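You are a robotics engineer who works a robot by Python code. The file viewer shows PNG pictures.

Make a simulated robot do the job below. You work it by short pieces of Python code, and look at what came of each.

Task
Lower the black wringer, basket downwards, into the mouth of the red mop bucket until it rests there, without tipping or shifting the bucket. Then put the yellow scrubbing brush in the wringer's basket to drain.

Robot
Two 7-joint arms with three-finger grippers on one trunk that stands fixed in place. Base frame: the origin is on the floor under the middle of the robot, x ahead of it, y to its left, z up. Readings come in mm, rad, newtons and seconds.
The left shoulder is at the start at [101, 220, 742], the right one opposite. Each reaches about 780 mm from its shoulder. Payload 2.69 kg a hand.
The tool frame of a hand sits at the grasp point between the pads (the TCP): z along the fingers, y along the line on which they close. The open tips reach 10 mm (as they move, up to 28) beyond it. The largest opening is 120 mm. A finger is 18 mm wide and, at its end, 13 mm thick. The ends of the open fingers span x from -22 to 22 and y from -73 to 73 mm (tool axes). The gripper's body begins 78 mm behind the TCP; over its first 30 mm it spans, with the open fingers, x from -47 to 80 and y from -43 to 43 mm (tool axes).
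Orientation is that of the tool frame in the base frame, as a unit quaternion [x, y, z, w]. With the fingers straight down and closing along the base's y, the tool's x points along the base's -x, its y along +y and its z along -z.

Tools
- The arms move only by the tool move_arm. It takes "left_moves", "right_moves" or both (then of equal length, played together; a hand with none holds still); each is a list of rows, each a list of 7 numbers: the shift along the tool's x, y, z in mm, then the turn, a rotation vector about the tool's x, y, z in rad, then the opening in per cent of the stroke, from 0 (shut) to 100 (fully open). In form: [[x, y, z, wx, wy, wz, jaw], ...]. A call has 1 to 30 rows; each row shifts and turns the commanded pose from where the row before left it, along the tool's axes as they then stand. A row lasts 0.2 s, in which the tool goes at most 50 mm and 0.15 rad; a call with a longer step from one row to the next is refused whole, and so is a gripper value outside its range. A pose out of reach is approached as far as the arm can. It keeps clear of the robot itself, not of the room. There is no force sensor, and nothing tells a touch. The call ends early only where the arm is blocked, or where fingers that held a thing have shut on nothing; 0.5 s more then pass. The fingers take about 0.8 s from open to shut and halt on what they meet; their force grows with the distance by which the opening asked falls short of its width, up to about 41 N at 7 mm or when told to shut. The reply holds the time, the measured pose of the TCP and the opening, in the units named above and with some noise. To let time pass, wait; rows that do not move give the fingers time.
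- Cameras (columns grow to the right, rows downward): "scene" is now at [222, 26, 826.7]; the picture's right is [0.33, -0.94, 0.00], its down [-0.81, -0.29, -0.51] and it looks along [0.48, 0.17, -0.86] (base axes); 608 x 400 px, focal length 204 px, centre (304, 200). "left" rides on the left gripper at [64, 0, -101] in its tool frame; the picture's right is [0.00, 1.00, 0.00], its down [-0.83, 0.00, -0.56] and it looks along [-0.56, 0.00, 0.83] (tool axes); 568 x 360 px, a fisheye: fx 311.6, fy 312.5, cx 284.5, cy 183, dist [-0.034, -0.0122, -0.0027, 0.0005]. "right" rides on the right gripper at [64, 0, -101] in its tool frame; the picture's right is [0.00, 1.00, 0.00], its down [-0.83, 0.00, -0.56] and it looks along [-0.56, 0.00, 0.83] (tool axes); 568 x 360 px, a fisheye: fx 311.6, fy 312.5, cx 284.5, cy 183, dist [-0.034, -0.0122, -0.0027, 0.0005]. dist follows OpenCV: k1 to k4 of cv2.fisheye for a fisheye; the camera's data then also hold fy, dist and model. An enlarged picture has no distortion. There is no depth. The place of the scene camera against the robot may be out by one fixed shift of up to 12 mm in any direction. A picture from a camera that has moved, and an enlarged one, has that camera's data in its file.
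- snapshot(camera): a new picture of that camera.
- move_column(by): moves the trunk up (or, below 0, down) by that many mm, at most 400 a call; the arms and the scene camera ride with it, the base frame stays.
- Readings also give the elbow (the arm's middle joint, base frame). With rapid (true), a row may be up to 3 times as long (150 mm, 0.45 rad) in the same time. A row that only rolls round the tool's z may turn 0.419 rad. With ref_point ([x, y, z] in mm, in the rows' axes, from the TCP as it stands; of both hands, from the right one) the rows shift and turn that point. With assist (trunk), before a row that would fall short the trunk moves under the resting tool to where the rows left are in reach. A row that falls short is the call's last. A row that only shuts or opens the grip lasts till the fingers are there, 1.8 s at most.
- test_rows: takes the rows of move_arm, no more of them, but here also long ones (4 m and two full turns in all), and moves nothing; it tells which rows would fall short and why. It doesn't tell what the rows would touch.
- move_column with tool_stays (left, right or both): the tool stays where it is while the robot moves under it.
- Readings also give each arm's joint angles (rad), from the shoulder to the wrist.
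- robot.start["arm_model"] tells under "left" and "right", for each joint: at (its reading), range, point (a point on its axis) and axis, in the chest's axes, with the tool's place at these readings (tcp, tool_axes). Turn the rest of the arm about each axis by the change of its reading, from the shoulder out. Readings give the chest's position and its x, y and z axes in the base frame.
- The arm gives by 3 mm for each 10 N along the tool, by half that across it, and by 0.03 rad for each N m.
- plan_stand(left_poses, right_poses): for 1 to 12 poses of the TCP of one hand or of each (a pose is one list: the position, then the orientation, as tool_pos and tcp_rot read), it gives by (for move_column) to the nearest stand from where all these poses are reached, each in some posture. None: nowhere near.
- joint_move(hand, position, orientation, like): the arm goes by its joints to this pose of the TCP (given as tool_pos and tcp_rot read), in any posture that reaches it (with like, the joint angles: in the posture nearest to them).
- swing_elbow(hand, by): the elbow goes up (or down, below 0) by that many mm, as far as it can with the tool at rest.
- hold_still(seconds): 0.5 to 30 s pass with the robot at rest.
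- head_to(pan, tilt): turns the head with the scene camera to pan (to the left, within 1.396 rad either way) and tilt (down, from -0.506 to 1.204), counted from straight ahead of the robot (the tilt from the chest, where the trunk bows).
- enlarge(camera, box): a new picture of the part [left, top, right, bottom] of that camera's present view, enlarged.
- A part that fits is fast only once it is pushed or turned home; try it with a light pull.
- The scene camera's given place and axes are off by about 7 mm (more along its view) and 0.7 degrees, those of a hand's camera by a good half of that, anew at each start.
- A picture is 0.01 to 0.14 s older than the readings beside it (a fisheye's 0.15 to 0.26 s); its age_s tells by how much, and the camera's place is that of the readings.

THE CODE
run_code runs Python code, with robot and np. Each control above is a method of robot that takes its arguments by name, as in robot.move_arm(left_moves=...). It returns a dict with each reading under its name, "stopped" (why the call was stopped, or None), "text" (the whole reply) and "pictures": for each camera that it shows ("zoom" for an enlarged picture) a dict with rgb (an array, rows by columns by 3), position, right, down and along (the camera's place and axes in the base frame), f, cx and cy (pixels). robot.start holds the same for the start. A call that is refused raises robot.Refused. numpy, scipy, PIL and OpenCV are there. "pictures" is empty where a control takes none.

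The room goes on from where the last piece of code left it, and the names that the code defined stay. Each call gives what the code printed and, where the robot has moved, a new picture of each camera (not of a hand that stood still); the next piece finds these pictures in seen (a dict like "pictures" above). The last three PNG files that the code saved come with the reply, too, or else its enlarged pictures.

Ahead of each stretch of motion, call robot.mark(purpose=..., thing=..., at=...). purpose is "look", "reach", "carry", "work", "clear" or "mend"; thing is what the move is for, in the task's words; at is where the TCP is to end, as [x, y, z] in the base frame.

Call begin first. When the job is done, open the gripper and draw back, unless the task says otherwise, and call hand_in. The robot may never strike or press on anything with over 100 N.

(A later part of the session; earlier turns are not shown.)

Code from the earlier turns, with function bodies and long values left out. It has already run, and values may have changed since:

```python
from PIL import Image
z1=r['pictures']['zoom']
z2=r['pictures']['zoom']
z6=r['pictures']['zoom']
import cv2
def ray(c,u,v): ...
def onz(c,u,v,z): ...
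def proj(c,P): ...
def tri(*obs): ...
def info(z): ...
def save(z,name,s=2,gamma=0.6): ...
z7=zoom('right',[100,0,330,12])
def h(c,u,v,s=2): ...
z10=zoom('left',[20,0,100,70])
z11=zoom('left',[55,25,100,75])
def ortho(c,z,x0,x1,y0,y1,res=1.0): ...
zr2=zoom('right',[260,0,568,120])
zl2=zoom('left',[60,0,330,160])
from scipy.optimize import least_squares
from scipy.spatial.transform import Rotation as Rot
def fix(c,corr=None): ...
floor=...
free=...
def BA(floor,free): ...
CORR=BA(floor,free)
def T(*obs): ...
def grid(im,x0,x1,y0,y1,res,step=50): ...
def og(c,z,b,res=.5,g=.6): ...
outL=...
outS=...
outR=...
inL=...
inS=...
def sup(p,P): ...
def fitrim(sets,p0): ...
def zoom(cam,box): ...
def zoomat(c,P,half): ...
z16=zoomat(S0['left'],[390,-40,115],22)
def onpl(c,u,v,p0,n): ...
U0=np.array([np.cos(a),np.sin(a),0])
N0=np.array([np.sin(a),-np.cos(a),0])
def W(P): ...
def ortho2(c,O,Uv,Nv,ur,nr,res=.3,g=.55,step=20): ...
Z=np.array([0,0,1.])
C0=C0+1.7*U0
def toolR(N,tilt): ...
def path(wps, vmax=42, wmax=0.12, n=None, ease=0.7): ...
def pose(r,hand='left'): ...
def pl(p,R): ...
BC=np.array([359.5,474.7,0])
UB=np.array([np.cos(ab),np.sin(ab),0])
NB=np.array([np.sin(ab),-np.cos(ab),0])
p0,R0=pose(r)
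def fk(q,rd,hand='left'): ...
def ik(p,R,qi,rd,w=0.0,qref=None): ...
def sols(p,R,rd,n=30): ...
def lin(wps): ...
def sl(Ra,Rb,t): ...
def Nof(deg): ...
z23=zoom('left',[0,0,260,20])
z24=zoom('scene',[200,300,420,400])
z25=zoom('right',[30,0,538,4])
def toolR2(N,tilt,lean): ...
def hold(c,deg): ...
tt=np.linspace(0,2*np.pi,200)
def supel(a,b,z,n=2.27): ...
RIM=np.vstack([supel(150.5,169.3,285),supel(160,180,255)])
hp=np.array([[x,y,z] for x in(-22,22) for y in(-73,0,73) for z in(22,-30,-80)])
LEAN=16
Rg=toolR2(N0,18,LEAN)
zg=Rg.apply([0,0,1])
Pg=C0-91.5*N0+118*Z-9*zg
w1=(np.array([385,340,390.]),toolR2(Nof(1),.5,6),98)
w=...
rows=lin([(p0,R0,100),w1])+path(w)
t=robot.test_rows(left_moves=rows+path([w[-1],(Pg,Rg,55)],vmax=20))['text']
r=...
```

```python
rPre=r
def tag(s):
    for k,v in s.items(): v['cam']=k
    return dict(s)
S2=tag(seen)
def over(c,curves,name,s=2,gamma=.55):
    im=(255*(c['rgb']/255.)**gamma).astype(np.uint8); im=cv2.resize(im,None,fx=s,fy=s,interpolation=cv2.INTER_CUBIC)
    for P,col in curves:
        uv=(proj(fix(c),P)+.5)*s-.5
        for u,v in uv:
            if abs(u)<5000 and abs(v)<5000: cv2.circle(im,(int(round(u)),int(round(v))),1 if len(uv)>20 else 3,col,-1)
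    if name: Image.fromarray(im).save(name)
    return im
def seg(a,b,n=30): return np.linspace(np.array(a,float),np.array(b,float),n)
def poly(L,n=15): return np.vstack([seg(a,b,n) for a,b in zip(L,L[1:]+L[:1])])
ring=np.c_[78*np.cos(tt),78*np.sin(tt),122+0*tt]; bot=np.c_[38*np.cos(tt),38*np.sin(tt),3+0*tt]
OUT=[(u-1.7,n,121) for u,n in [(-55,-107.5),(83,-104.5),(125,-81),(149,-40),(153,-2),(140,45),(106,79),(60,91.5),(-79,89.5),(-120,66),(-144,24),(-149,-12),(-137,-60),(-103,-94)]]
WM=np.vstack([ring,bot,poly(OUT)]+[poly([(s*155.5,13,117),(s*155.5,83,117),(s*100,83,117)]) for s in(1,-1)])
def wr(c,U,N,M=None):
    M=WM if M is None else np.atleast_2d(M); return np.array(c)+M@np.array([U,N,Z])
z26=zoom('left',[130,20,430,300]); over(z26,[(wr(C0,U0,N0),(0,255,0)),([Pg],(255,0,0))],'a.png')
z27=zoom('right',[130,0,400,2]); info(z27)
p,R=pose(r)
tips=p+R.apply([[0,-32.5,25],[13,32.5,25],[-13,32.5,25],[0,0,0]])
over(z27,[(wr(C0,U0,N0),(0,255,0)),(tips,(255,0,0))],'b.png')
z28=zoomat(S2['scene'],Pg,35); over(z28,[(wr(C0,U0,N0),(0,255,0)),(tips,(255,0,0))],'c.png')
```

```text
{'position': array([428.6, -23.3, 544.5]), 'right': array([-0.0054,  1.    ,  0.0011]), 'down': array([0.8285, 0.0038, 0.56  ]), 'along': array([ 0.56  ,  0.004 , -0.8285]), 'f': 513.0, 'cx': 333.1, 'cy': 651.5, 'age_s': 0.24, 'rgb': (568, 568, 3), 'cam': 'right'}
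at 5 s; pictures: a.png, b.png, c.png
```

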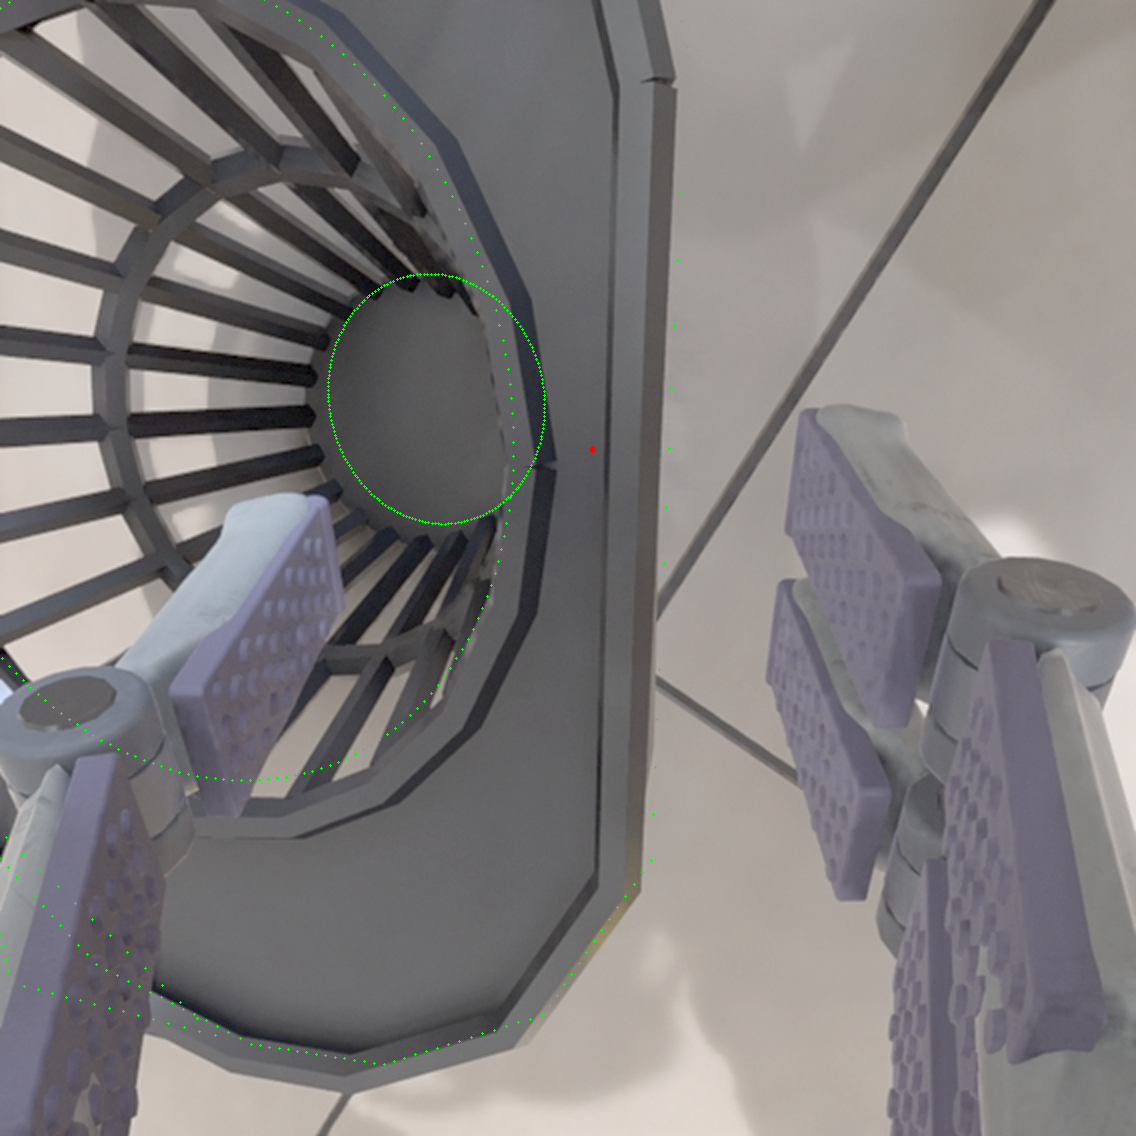

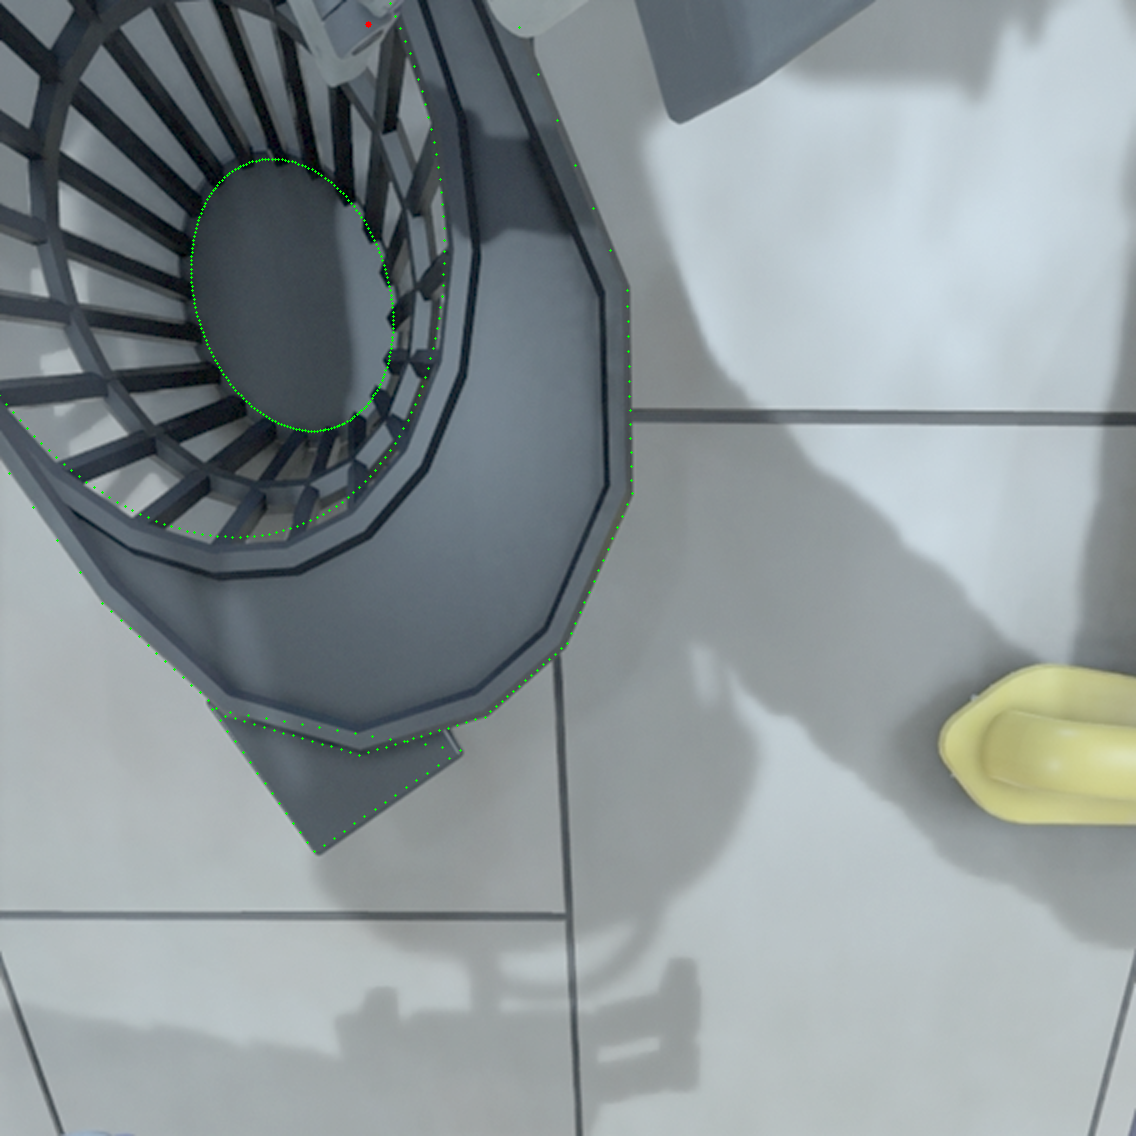

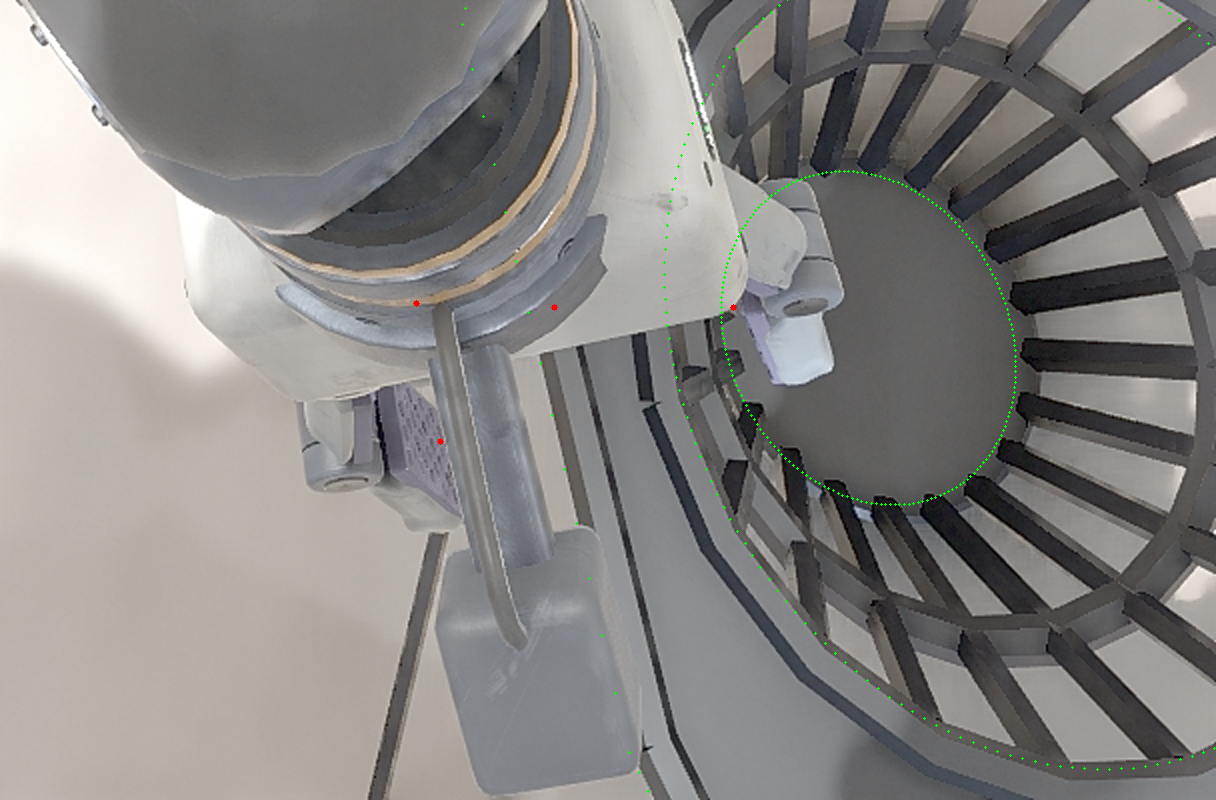

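```python
floor['J']=[h(zl2,342,558),h(z23,703,938)]
floor['C']+=[h(z23,1053,938),h(z24,333,37),h(z25,801,500)]
floor['D']+=[h(z23,1011,554),h(z25,902,125)]
floor['A']+=[h(z25,316,687)]
floor['B']+=[h(z25,535,687),h(z27,568,916)]
floor['K']+=[h(z25,197,363)]
floor['H']+=[h(z25,545,901)]
floor['I']+=[h(z25,696,901)]
free['t1']+=[h(z25,440,663),h(z27,317,855)]
free['t2']+=[h(z27,462,752)]
free['t3']+=[h(z23,4,724),h(z25,122,222)]
free['ringseam']=[h(z10,711,707),h(z7,720,83),h(z11,130,325),h(z26,541,464),h(z28,650,403),h(z24,855,371),h(z23,451,829)]
free['rimseam']=[h(z10,543,459),h(z26,657,82),h(z23,344,696),h(z24,853,539),h(z25,443,186),h(z28,644,748)]
free['v1']=[h(z7,906,340),h(z11,757,815),h(z1,357,270),h(z26,641,892),h(z27,630,290),h(z24,767,190)]
free['v2']=[h(z7,908,520),h(z26,520,1046),h(z27,634,492),h(z16,665,685)]
VN={}
def key(c): return (c['cam'],)+tuple(np.round(c['position'],1))+tuple(np.round(c['along'],4))
def fix(c,corr=None,vn=None):
    p=(corr or CORR)[c['cam']]+(VN if vn is None else vn).get(key(c),0)
    R=np.c_[c['right'],c['down'],c['along']]
    R2=R@Rot.from_rotvec(p[3:]).as_matrix()
    d=dict(c); d['position']=np.array(c['position'])+R@p[:3]; d['right'],d['down'],d['along']=R2.T
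    return d
def BA(floor,free):
    fk=list(floor);gk=list(free)
    vk=sorted({key(c) for L in list(floor.values())+list(free.values()) for c,u,v in L}); print(len(vk),'views')
    x0=np.r_[np.zeros(18),np.concatenate([onz(*floor[k][0],0)[:2] for k in fk]),np.concatenate([tri(*free[k])[0] for k in gk]),np.zeros(6*len(vk))]
    n=18+2*len(fk); m=n+3*len(gk)
    def res(x):
        corr={'scene':x[0:6],'left':x[6:12],'right':x[12:18]}; V=x[m:].reshape(-1,6); vn=dict(zip(vk,V))
        r=[x[0:3]/8,x[3:6]/.009,x[6:9]/2.5,x[9:12]/.006,x[12:15]/2.5,x[15:18]/.006,(V/[.5,.5,.5,.0025,.0025,.0025]).ravel()]
        for i,k in enumerate(fk):
            P=np.r_[x[18+2*i:20+2*i],0]
            for c,u,v in floor[k]: r.append((proj(fix(c,corr,vn),P)[0]-[u,v])/.5)
        for i,k in enumerate(gk):
            P=x[n+3*i:n+3*i+3]
            for c,u,v in free[k]: r.append((proj(fix(c,corr,vn),P)[0]-[u,v])/1.2)
        return np.concatenate(r)
    s=least_squares(res,x0,loss='soft_l1',x_scale='jac',max_nfev=25); x=s.x
    print('cost',s.cost,'rms',np.sqrt(np.mean(s.fun[18:]**2)), 'max',np.abs(s.fun[18:]).max())
    print(x[:18].reshape(3,6).round(4))
    PT={k:np.r_[x[18+2*i:20+2*i],0] for i,k in enumerate(fk)}; PT.update({k:x[n+3*i:n+3*i+3] for i,k in enumerate(gk)})
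    for k in PT: print(k,PT[k].round(1))
    return {'scene':x[0:6],'left':x[6:12],'right':x[12:18]},dict(zip(vk,x[m:].reshape(-1,6))),PT
CORR,VN,PT=BA(floor,free)
pout=fitrim([(z6,outL),(z2,outS),(zr2,outR)],[359,474,150,169,.16,2.27,284])
pin=fitrim([(z6,inL),(z2,inS)],[359,474,138,156,.16,2.27,274])
for nm,o in [('inner tip',(h(z26,325,498),h(z28,775,383))),('outer tip',(h(z26,800,412),h(z28,462,518)))]:
    P,e=T(*o); print(nm,R.inv().apply(P-p).round(1),e)
for nm,u,v,x in [('in',325,498,9),('in2',343,606,-9),('out',800,412,22),('out2',786,532,4),('out3',780,583,-4),('out4',767,675,-22)]:
    print(nm,R.inv().apply(onpl(*h(z26,u,v),p+R.apply([x,0,0]),R.apply([1,0,0]))-p).round(1))
```

```text
9 views
cost 36.41948221848581 rms 0.5775057060203175 max 2.410145436227585
[[-1.668   7.225  13.7548 -0.0019 -0.0071 -0.0021]
 [ 1.7067 -3.1492  3.9202 -0.0053 -0.0052 -0.0135]
 [ 1.6844  2.5608 -1.4317 -0.0051  0.0083 -0.0007]]
A [ 564.7 -363.5    0. ]
B [563.1 -67.1   0. ]
C [365.2 231.5   0. ]
D [143.3 233.    0. ]
E [141.7 528.3   0. ]
F [740.1 235.3   0. ]
G [739.3 530.    0. ]
H [963.5 -61.9   0. ]
I [961.1 231.3   0. ]
K [ 272.2 -368.7    0. ]
J [366.8 -65.1   0. ]
t1 [ 512.9 -154.7  114. ]
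t2 [477.  -94.7 113.3]
t3 [ 244.9 -312.2  116.9]
btip [480.2 105.2  32. ]
ringseam [292.3 -88.5 121.1]
rimseam [233.2 -99.6 124.3]
v1 [352.  -30.7 121.7]
v2 [400.9 -30.3 122.2]
[360.382 475.383 150.228 167.975   0.16    2.271 284.312] 9.188719467872263 1.0414501042051463
[359.875 474.814 137.508 154.257   0.161   2.294 274.349] 9.240504380450682 0.697500785666753
inner tip [  9.6 -36.   27.3] [0.3, 0.3]
outer tip [22.1 31.1 28.4] [0.9, 0.9]
in [  9.  -36.   27.9]
in2 [ -9.  -36.1  28.3]
out [22.  30.2 28.4]
out2 [ 4.  30.5 28.8]
out3 [-4.  30.5 27.9]
out4 [-22.   30.8  29.8]
at 5 s; pictures: none, as the robot has not moved
```

```python
C0=np.array([336.,-162,0]); A0=30.4; N0=Nof(A0); U0=np.cross(Z,N0)
Rg=toolR2(N0,18,LEAN); zg=Rg.apply([0,0,1]); Pg=C0-91.5*N0+117*Z+Rg.apply([0,2,-8])
rows=path([(p,R,55),(Pg,Rg,50)],vmax=18)
t=robot.test_rows(left_moves=rows)['text']; print(t,Pg,len(rows))
if 'every row' in t:
    robot.mark(purpose='reach',thing='black wringer',at=[float(x) for x in Pg.round()])
    r=robot.move_arm(left_moves=rows+[[0,0,0,0,0,0,0]]); print(r['text'])
```

```text
every row is in reach [289.43478181 -78.27389504 123.69567961] 3
time_s: 7.5
left_tool_pos: [289.2, -78.5, 124.0]
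left_tcp_rot: [-0.236, 0.949, -0.187, -0.094]
left_finger_gap: 30.6
left_joint angles: [1.915, 0.056, 0.862, 1.658, -2.393, -0.576, 2.594]
left_elbow: [381.4, 215.8, 487.9]
right_tool_pos: [492.8, -23.8, 444.5]
right_tcp_rot: [0.0, 1.0, 0.001, 0.002]
right_finger_gap: 119.9
right_joint angles: [2.651, 0.288, 1.344, 1.688, 1.791, 1.391, -1.789]
right_elbow: [406.9, -277.1, 704.9]
left joints allow a turn about the tool's z of: [6.283, -1.571]
trunk travel left (down, up): [-16.0, 422.0]
chest position: [114.3, 0.1, 657.0]
chest axes: [[0.6733, 0.0, -0.7393], [0.0, 1.0, 0.0], [0.7393, 0.0, 0.6733]]
head pan, tilt: [0.342, 1.037]
at 8 s; pictures: scene, left
```

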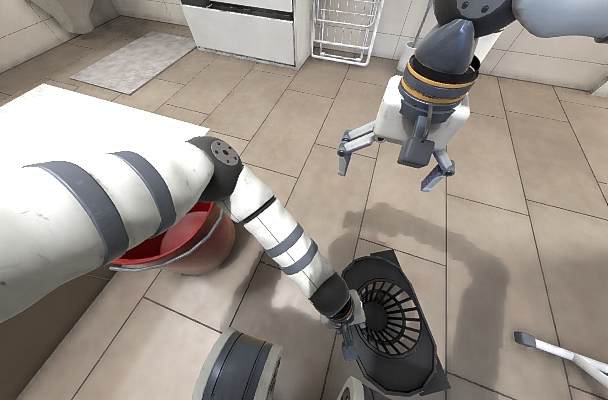

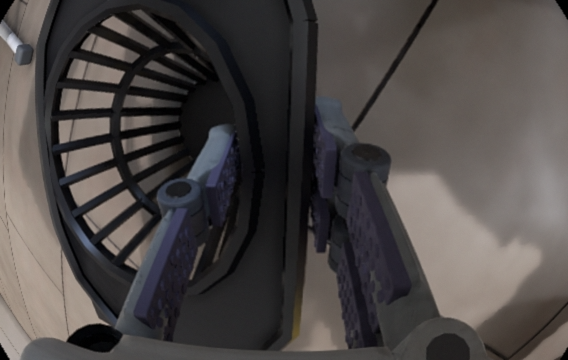

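```python
rG=r
z29=zoom('left',[130,20,430,300]); over(z29,[(wr(C0,U0,N0),(0,255,0))],'a.png')
sG=robot.snapshot(camera='left'); print(sG['text']); sG=tag(sG['pictures'])['left']; over(sG,[(wr(C0,U0,N0),(0,255,0))],'b.png')
BC=np.array([360.1,475.1,0])
def hold(c,deg):
    R=toolR2(Nof(deg),18,LEAN); return np.array(c,float)-91.5*Nof(deg)+117*Z+R.apply([0,2,-8]),R,0
CT=BC-26*NB
w=[(Pg,Rg,0),hold(C0+[10,6,35],30.4),hold([410,-60,130],24),hold([430,80,245],17),hold([420,215,320],12),hold([385,370,318],9.2),hold(CT+[3,-20,262],9.2),hold(CT+[0,0,210],9.2)]
rows=path(w,vmax=38); print(len(rows),robot.test_rows(left_moves=rows)['text'])
```

```text
taken
24 every row is in reach
at 8 s; pictures: scene, a.png, b.png
```

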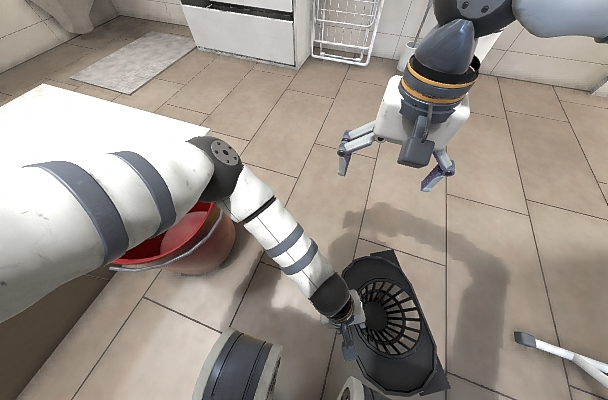

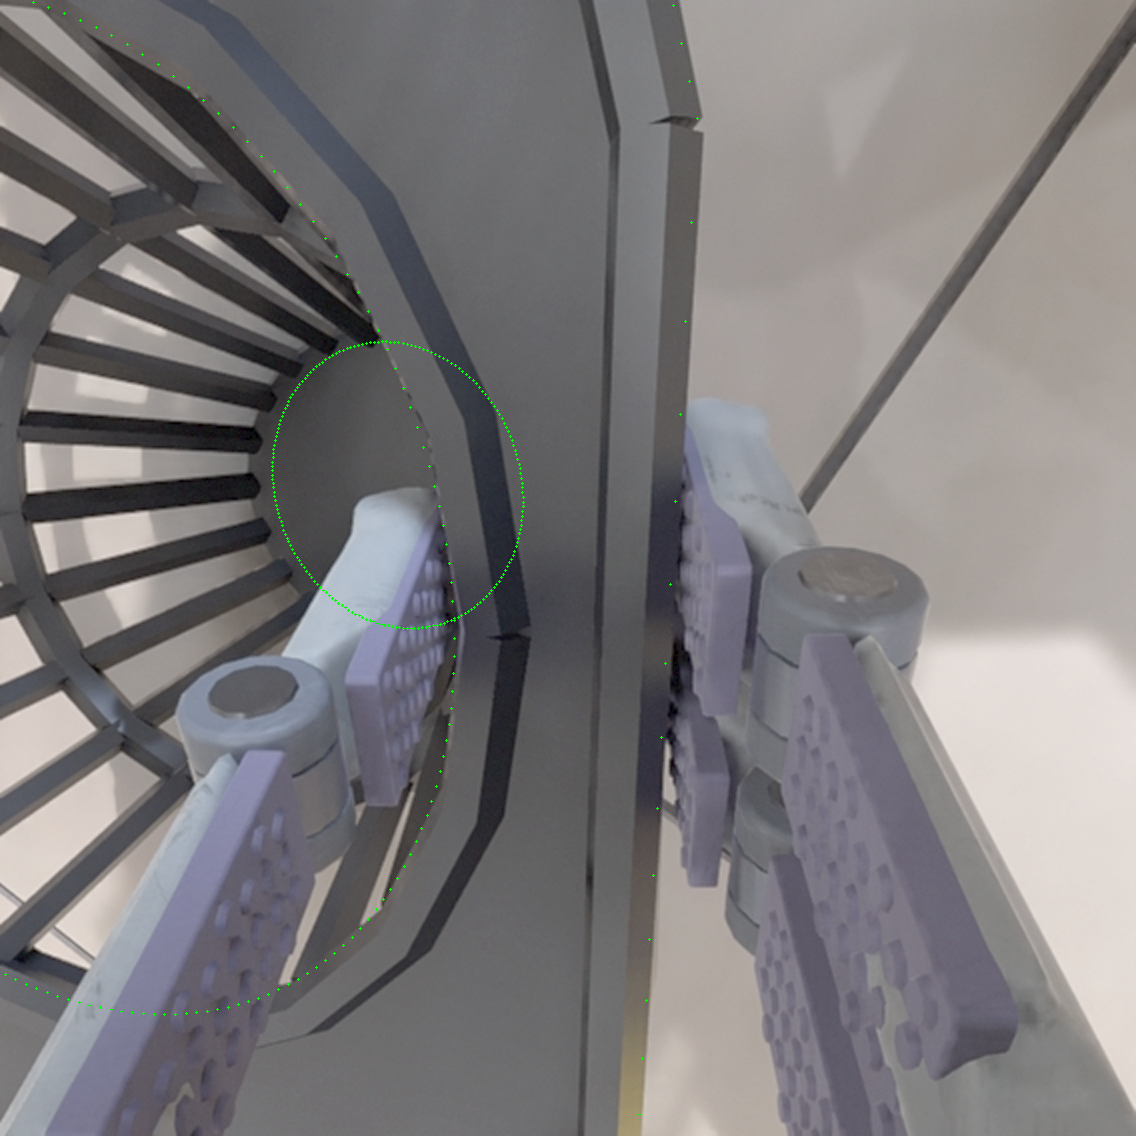

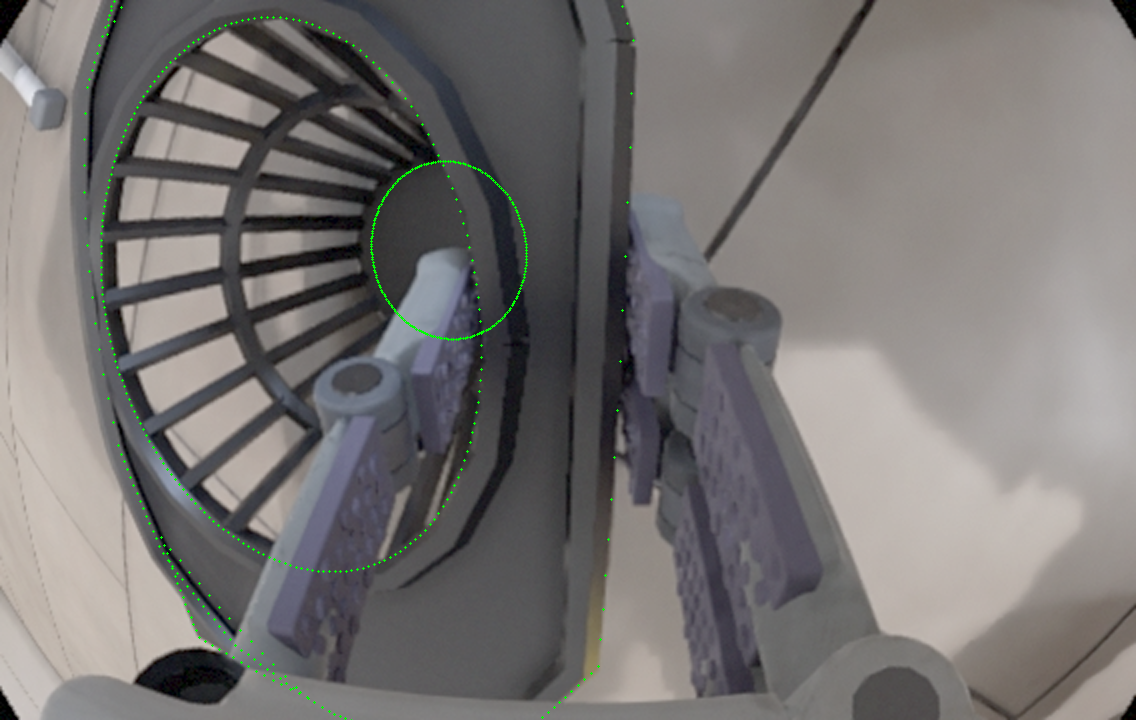

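```python
cone=np.vstack([np.c_[rr_*np.cos(tt[::8]),rr_*np.sin(tt[::8]),zz_+0*tt[::8]] for rr_,zz_ in [(43,0),(53,30),(63,60),(73,90)]])
lips=np.array([[s*156,n,92] for s in(1,-1) for n in(25,48,72)])
WALL=np.vstack([WM[::3],cone,lips])
pr,Rr=pose(r,'right'); RH=pr+Rr.apply(np.array([[x,y,z] for x in(-22,22) for y in(-80,80) for z in(12,-15,-40)]+[[90,15,-95],[-47,43,-80],[30,43,-80]]))
def chk():
    for p_,R_ in zip(path.pp,path.rr):
        P=p_+(R_*Rg.inv()).apply(wr(C0,U0,N0,WALL)-Pg)
        print(p_.round(),'rim',round(np.linalg.norm(P[:,None]-RIM,axis=2).min()),'rh',round(np.linalg.norm(P[:,None]-RH,axis=2).min()),'xmin',P[:,0].min().round(),'z',P[:,2].min().round(),P[:,2].max().round())
w=[(Pg,Rg,0),hold(C0+[10,6,35],30.4),hold([405,-50,125],24),hold([425,90,225],17),hold([418,205,300],13)]
rows=path(w,vmax=36); chk()
t=robot.test_rows(left_moves=rows)['text']; print(t)
if 'every row' in t:
    robot.mark(purpose='carry',thing='black wringer',at=[float(x) for x in hold(CT+[0,0,173],9.2)[0].round()])
    r=robot.move_arm(left_moves=rows); print(r['text']); cur=w[-1]; print(cur[0],cur[1].as_quat())
```

```text
[289. -78. 124.] rim 351 rh 311 xmin 186.0 z 0.0 122.0
[293. -76. 140.] rim 344 rh 295 xmin 190.0 z 16.0 138.0
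[302. -70. 164.] rim 330 rh 271 xmin 198.0 z 40.0 162.0
[317. -54. 187.] rim 310 rh 248 xmin 212.0 z 63.0 185.0
[334. -28. 207.] rim 284 rh 228 xmin 227.0 z 83.0 205.0
[352.   1. 225.] rim 257 rh 209 xmin 241.0 z 101.0 223.0
[365.  31. 243.] rim 230 rh 191 xmin 252.0 z 120.0 242.0
[374.  58. 263.] rim 207 rh 172 xmin 259.0 z 139.0 261.0
[383.  86. 283.] rim 186 rh 151 xmin 265.0 z 159.0 281.0
[391. 114. 303.] rim 166 rh 133 xmin 270.0 z 179.0 301.0
[396. 144. 323.] rim 151 rh 112 xmin 274.0 z 199.0 321.0
[399. 173. 342.] rim 133 rh 93 xmin 275.0 z 219.0 341.0
[399. 202. 362.] rim 120 rh 73 xmin 274.0 z 238.0 360.0
[399. 232. 381.] rim 114 rh 56 xmin 272.0 z 257.0 379.0
[399. 261. 400.] rim 92 rh 48 xmin 271.0 z 276.0 398.0
[399. 285. 415.] rim 76 rh 58 xmin 269.0 z 292.0 414.0
[399. 299. 424.] rim 65 rh 68 xmin 268.0 z 300.0 422.0
every row is in reach
time_s: 9.2
left_tool_pos: [370.5, 46.6, 255.0]
left_tcp_rot: [-0.179, 0.961, -0.181, -0.104]
left_finger_gap: 0.0
left_joint angles: [2.601, 0.3, 0.572, 2.046, -1.724, -0.243, 2.018]
left_elbow: [411.4, 288.7, 671.0]
right_tool_pos: [493.0, -22.7, 444.4]
right_tcp_rot: [0.0, 1.0, 0.001, 0.002]
right_finger_gap: 119.9
right_joint angles: [2.651, 0.288, 1.344, 1.686, 1.791, 1.391, -1.789]
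right_elbow: [406.9, -277.1, 704.9]
left joints allow a turn about the tool's z of: [6.283, -1.047]
trunk travel left (down, up): [-16.0, 422.0]
chest position: [114.3, 0.0, 657.4]
chest axes: [[0.6734, 0.0, -0.7393], [0.0, 1.0, 0.0001], [0.7393, -0.0001, 0.6734]]
head pan, tilt: [0.342, 1.037]
stopped in row 7 (left hand): the held thing left the tool; the commanded pose is now the measured one
[398.60311165 298.81972564 423.69567961] [-0.08908985  0.97425361 -0.16947713 -0.1190395 ]
at 9 s; pictures: scene, left
```

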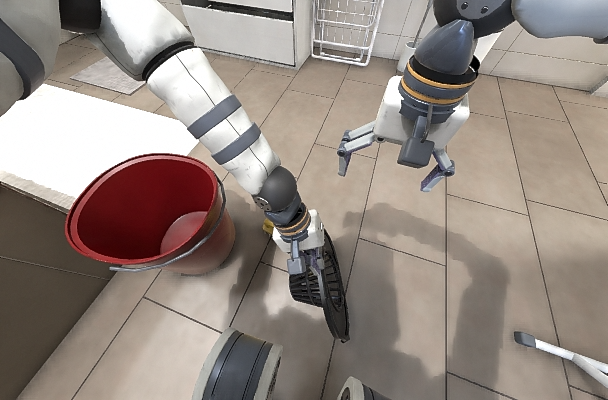

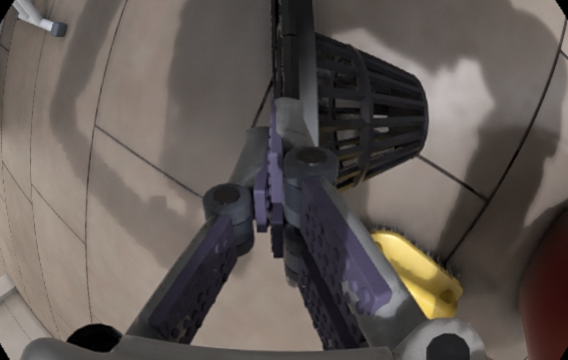

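```python
rM=r; p,R=pose(r)
z30=zoom('left',[170,20,450,280]); save(z30,'a.png')
z31=zoom('right',[130,0,480,2]); save(z31,'b.png'); info(z31)
z32=zoom('scene',[255,200,375,350]); save(z32,'c.png')
```

```text
{'position': array([428.7, -23.3, 544.4]), 'right': array([-0.0053,  1.    ,  0.0012]), 'down': array([0.8287, 0.0037, 0.5596]), 'along': array([ 0.5596,  0.004 , -0.8287]), 'f': 365.9, 'cx': 237.5, 'cy': 559.9, 'age_s': 0.231, 'rgb': (568, 568, 3), 'cam': 'right'}
at 9 s; pictures: a.png, b.png, c.png
```

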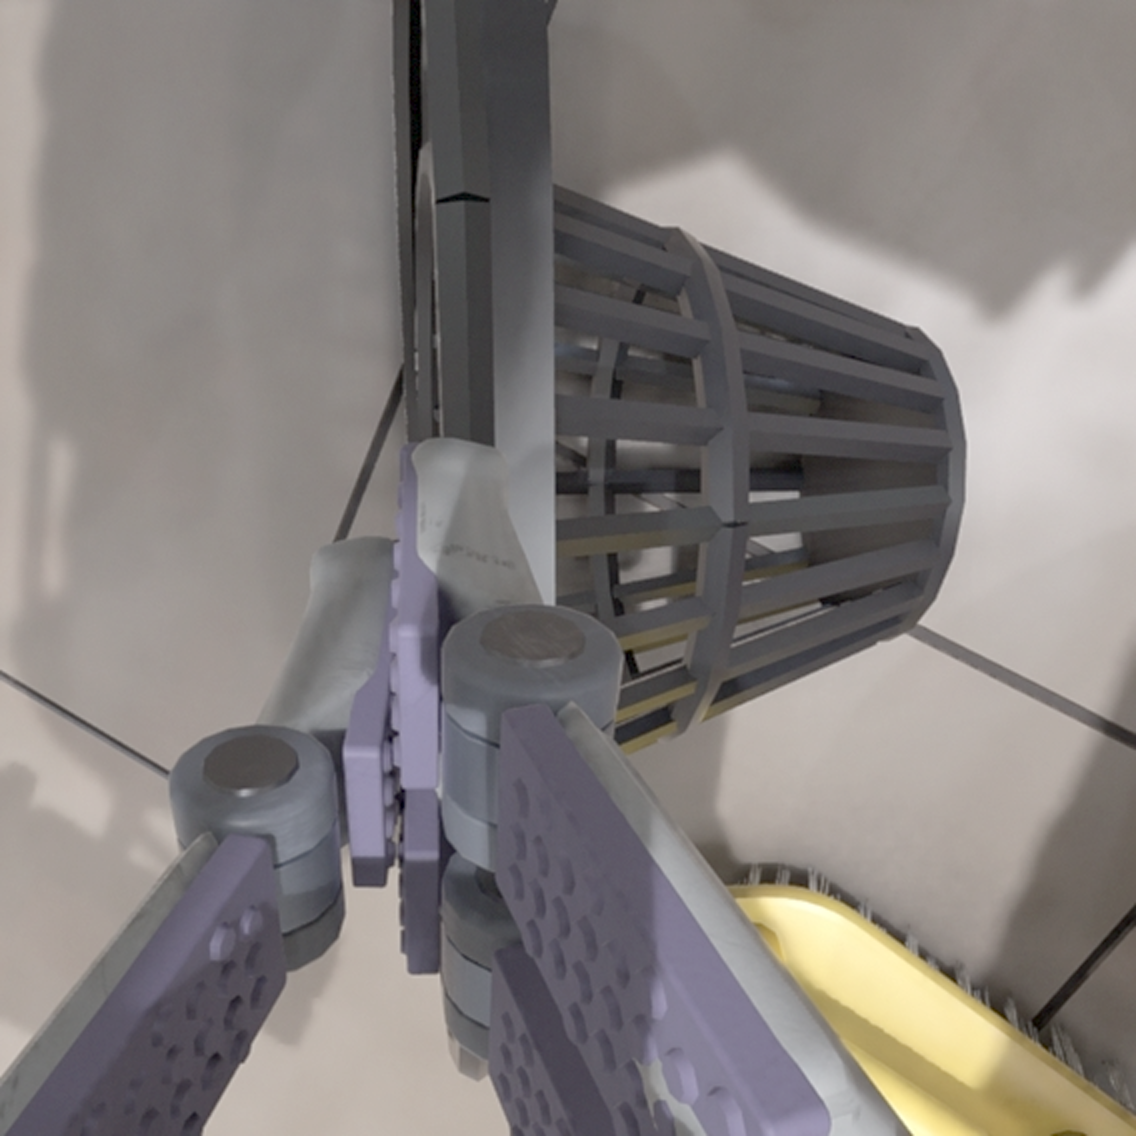

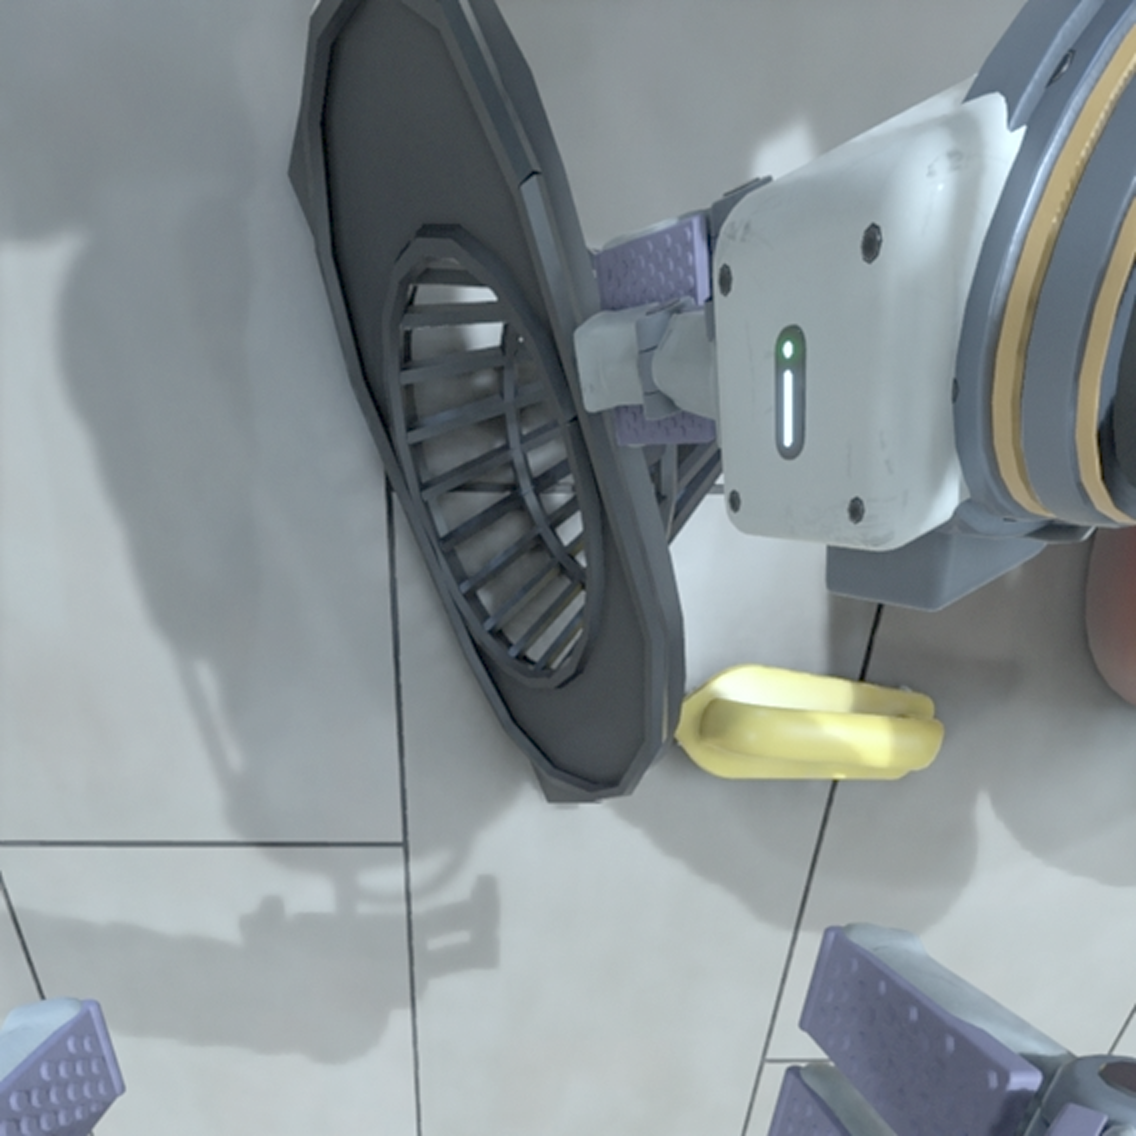

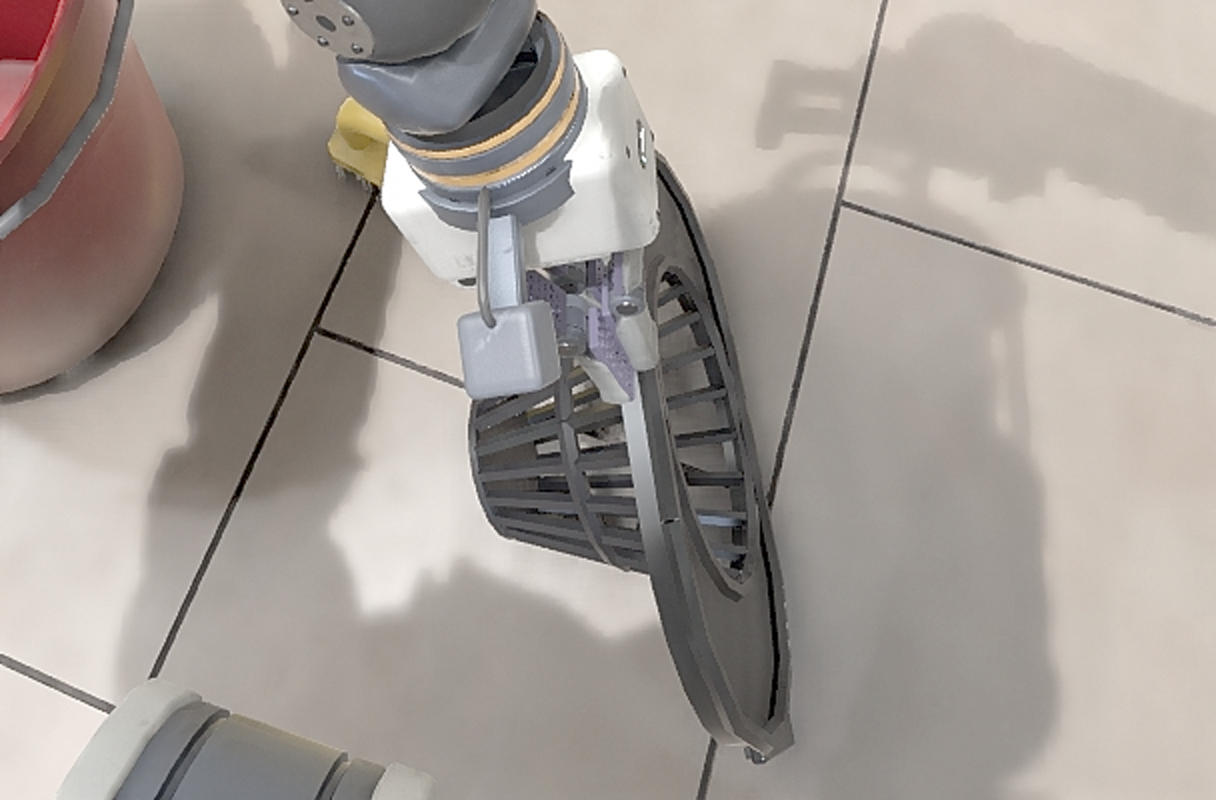

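```python
P,e=T(h(z30,463,198),h(z31,529,177),h(z32,671,521)); print('seam',P,e,R.inv().apply(P-p))
print('near tab',T(h(z31,289,176),h(z32,793,742)))
print('mid ring seam',T(h(z30,735,524),h(z32,565,385)))
z33=zoom('right',[130,0,480,2]); print(np.abs(z33['rgb'].astype(int)-z31['rgb']).mean())
z34=zoom('left',[200,0,400,2]); save(z34,'a.png'); info(z34)
z35=zoom('scene',[325,318,362,348]); save(z35,'b.png')
z36=zoom('right',[60,0,510,2]); save(z36,'c.png')
```

```text
seam [315.2  -1.8 179. ] [4.9, 4.0, 2.5] [45.26451525  2.63340917 95.50308275]
near tab (array([ 254.9, -108.1,    1.1]), [0.6, 0.6])
mid ring seam (array([351.2,  63.3, 170.7]), [5.9, 5.9])
13.476214830060174
{'position': array([325.1,  68.2, 363.4]), 'right': array([-0.3793,  0.8703, -0.3143]), 'down': array([0.8343, 0.4686, 0.2907]), 'along': array([ 0.4003, -0.152 , -0.9037]), 'f': 726.9, 'cx': 235.2, 'cy': 788.3, 'age_s': 0.21, 'rgb': (568, 568, 3), 'cam': 'left'}
at 9 s; pictures: a.png, b.png, c.png
```

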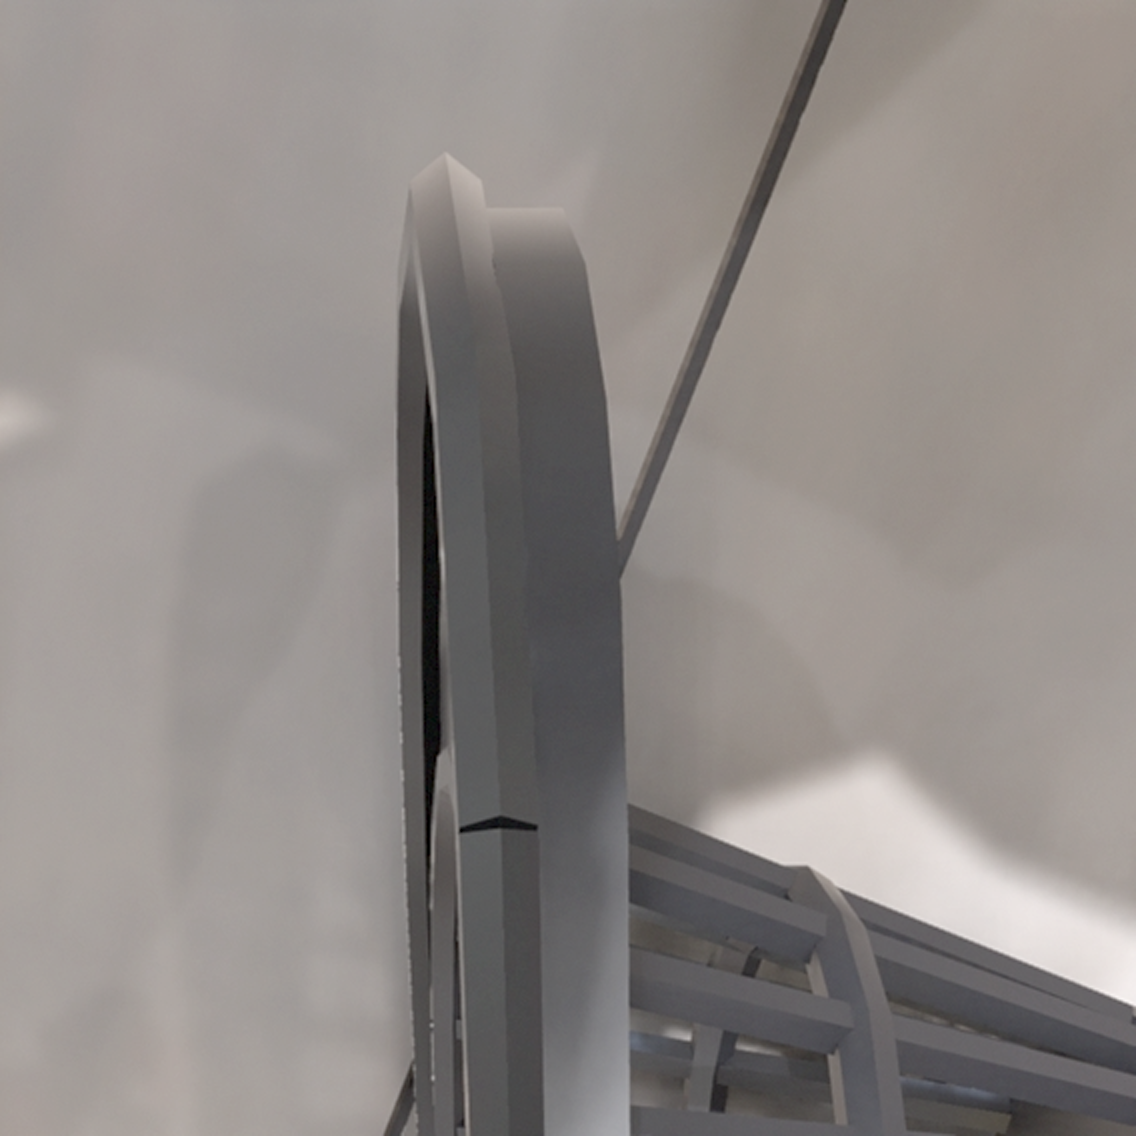

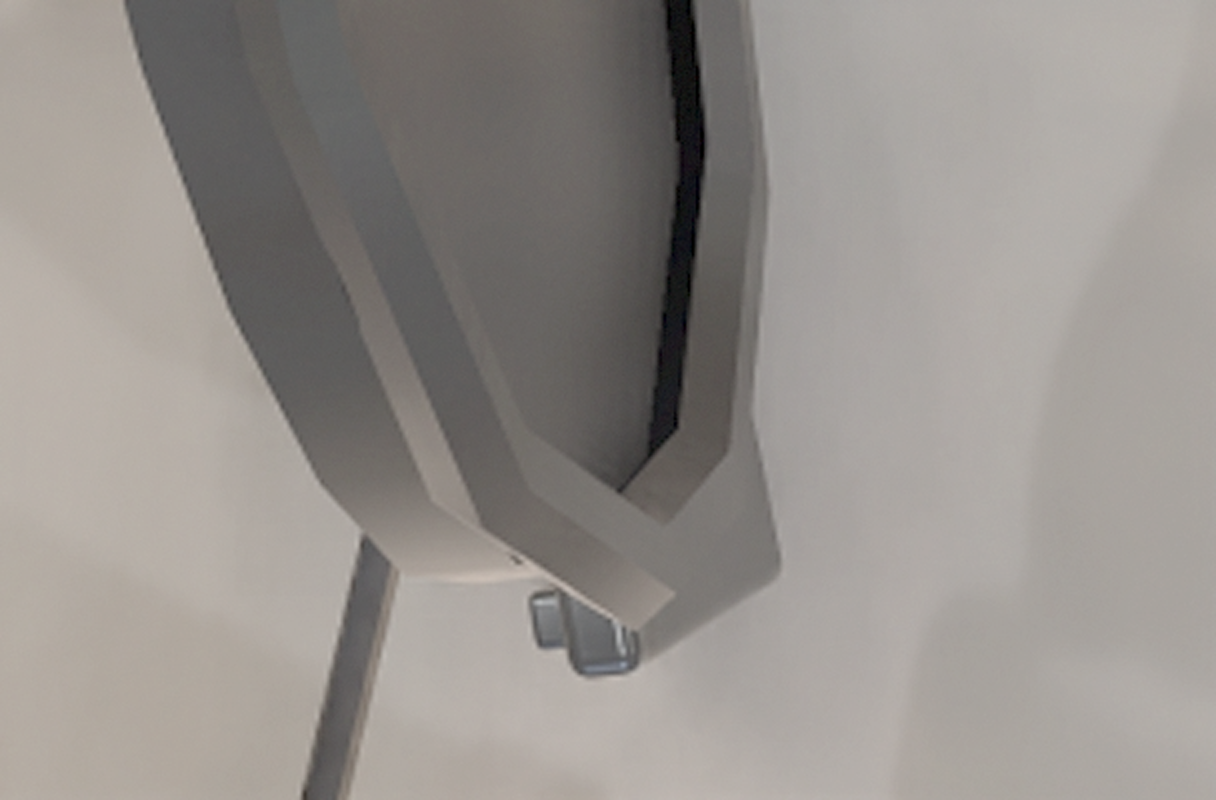

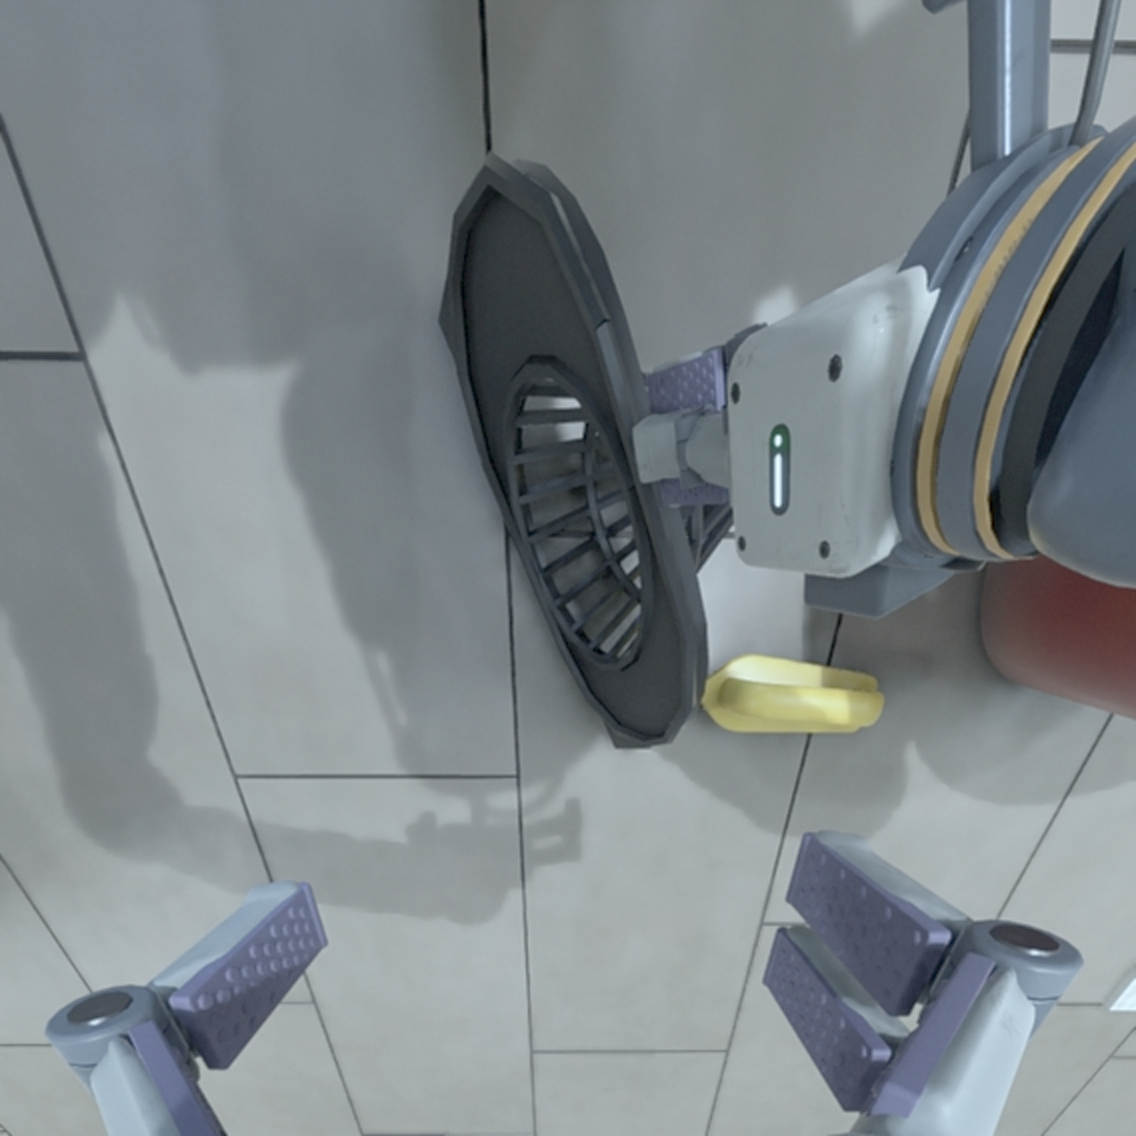

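```python
MP={k:W(PT[k]) for k in('t1','t2','t3','rimseam','ringseam','v1','v2')}; print(MP)
def fitpose(obs,c,Rw):
    def res(x):
        Rm=Rot.from_rotvec(x[3:]).as_matrix()@Rw
        return np.concatenate([proj(fix(cc),x[:3]+Rm@np.array(MP[m] if isinstance(m,str) else m))[0]-[u,v] for m,(cc,u,v) in obs])
    s=least_squares(res,np.r_[c,0,0,0],loss='soft_l1'); print('res',s.fun.round(1))
    return s.x[:3],Rot.from_rotvec(s.x[3:]).as_matrix()@Rw   # columns U,N,A (left-handed)
def frame(deg,tip):
    N=Nof(deg); U=np.cross(Z,N); t=np.radians(tip)
    return np.c_[U,np.cos(t)*N-np.sin(t)*Z,np.sin(t)*N+np.cos(t)*Z]
c1,F1=fitpose([('rimseam',h(z34,499,822)),('rimseam',h(z36,602,323)),('t3',h(z36,439,320)),('t1',h(z36,616,747)),('ringseam',h(z36,630,489)),('t3',h(z35,781,573)),('rimseam',h(z32,671,521))],[330,80,40],frame(20,69))
print(c1,F1.round(3),np.degrees(np.arctan2(F1[1,0],F1[0,0])),np.degrees(np.arccos(F1[2,2])))
M1=wr(c1,*F1.T[:2],WM*[1,1,0])+np.outer(WM[:,2],F1[:,2]); print(M1[:,2].min(),M1[:,2].max())
def wm(c,F,M=None): return np.array(c)+np.atleast_2d(WM if M is None else M)@F.T
z37=zoom('scene',[255,200,375,350]); over(z37,[(M1,(0,255,0))],'a.png')
z38=zoom('left',[170,20,450,280]); over(z38,[(M1,(0,255,0))],'b.png')
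over(z36,[(M1,(0,255,0))],'c.png');
```

```text
{'t1': array([156.2,  83.2, 114. ]), 't2': array([155.7,  13.4, 113.3]), 't3': array([-154.6,   83.5,  116.9]), 'rimseam': array([ -57.1, -105.9,  124.3]), 'ringseam': array([ -0.5, -85.5, 121.1]), 'v1': array([  80.2, -105.2,  121.7]), 'v2': array([122.6, -80.8, 122.2])}
res [-0.3 -1.8  0.7 14.5  0.1  1.7 -0.7 -3.6  0.6  6.6 -0.   0.1 -3.4 -2.8]
[329.1013987   86.6683384   22.27858696] [[ 0.889  0.14   0.436]
 [ 0.456 -0.367 -0.811]
 [-0.046 -0.919  0.391]] 27.140567846660304 67.01290610298913
-17.303345490662792 171.00366147517738
at 9 s; pictures: a.png, b.png, c.png
```

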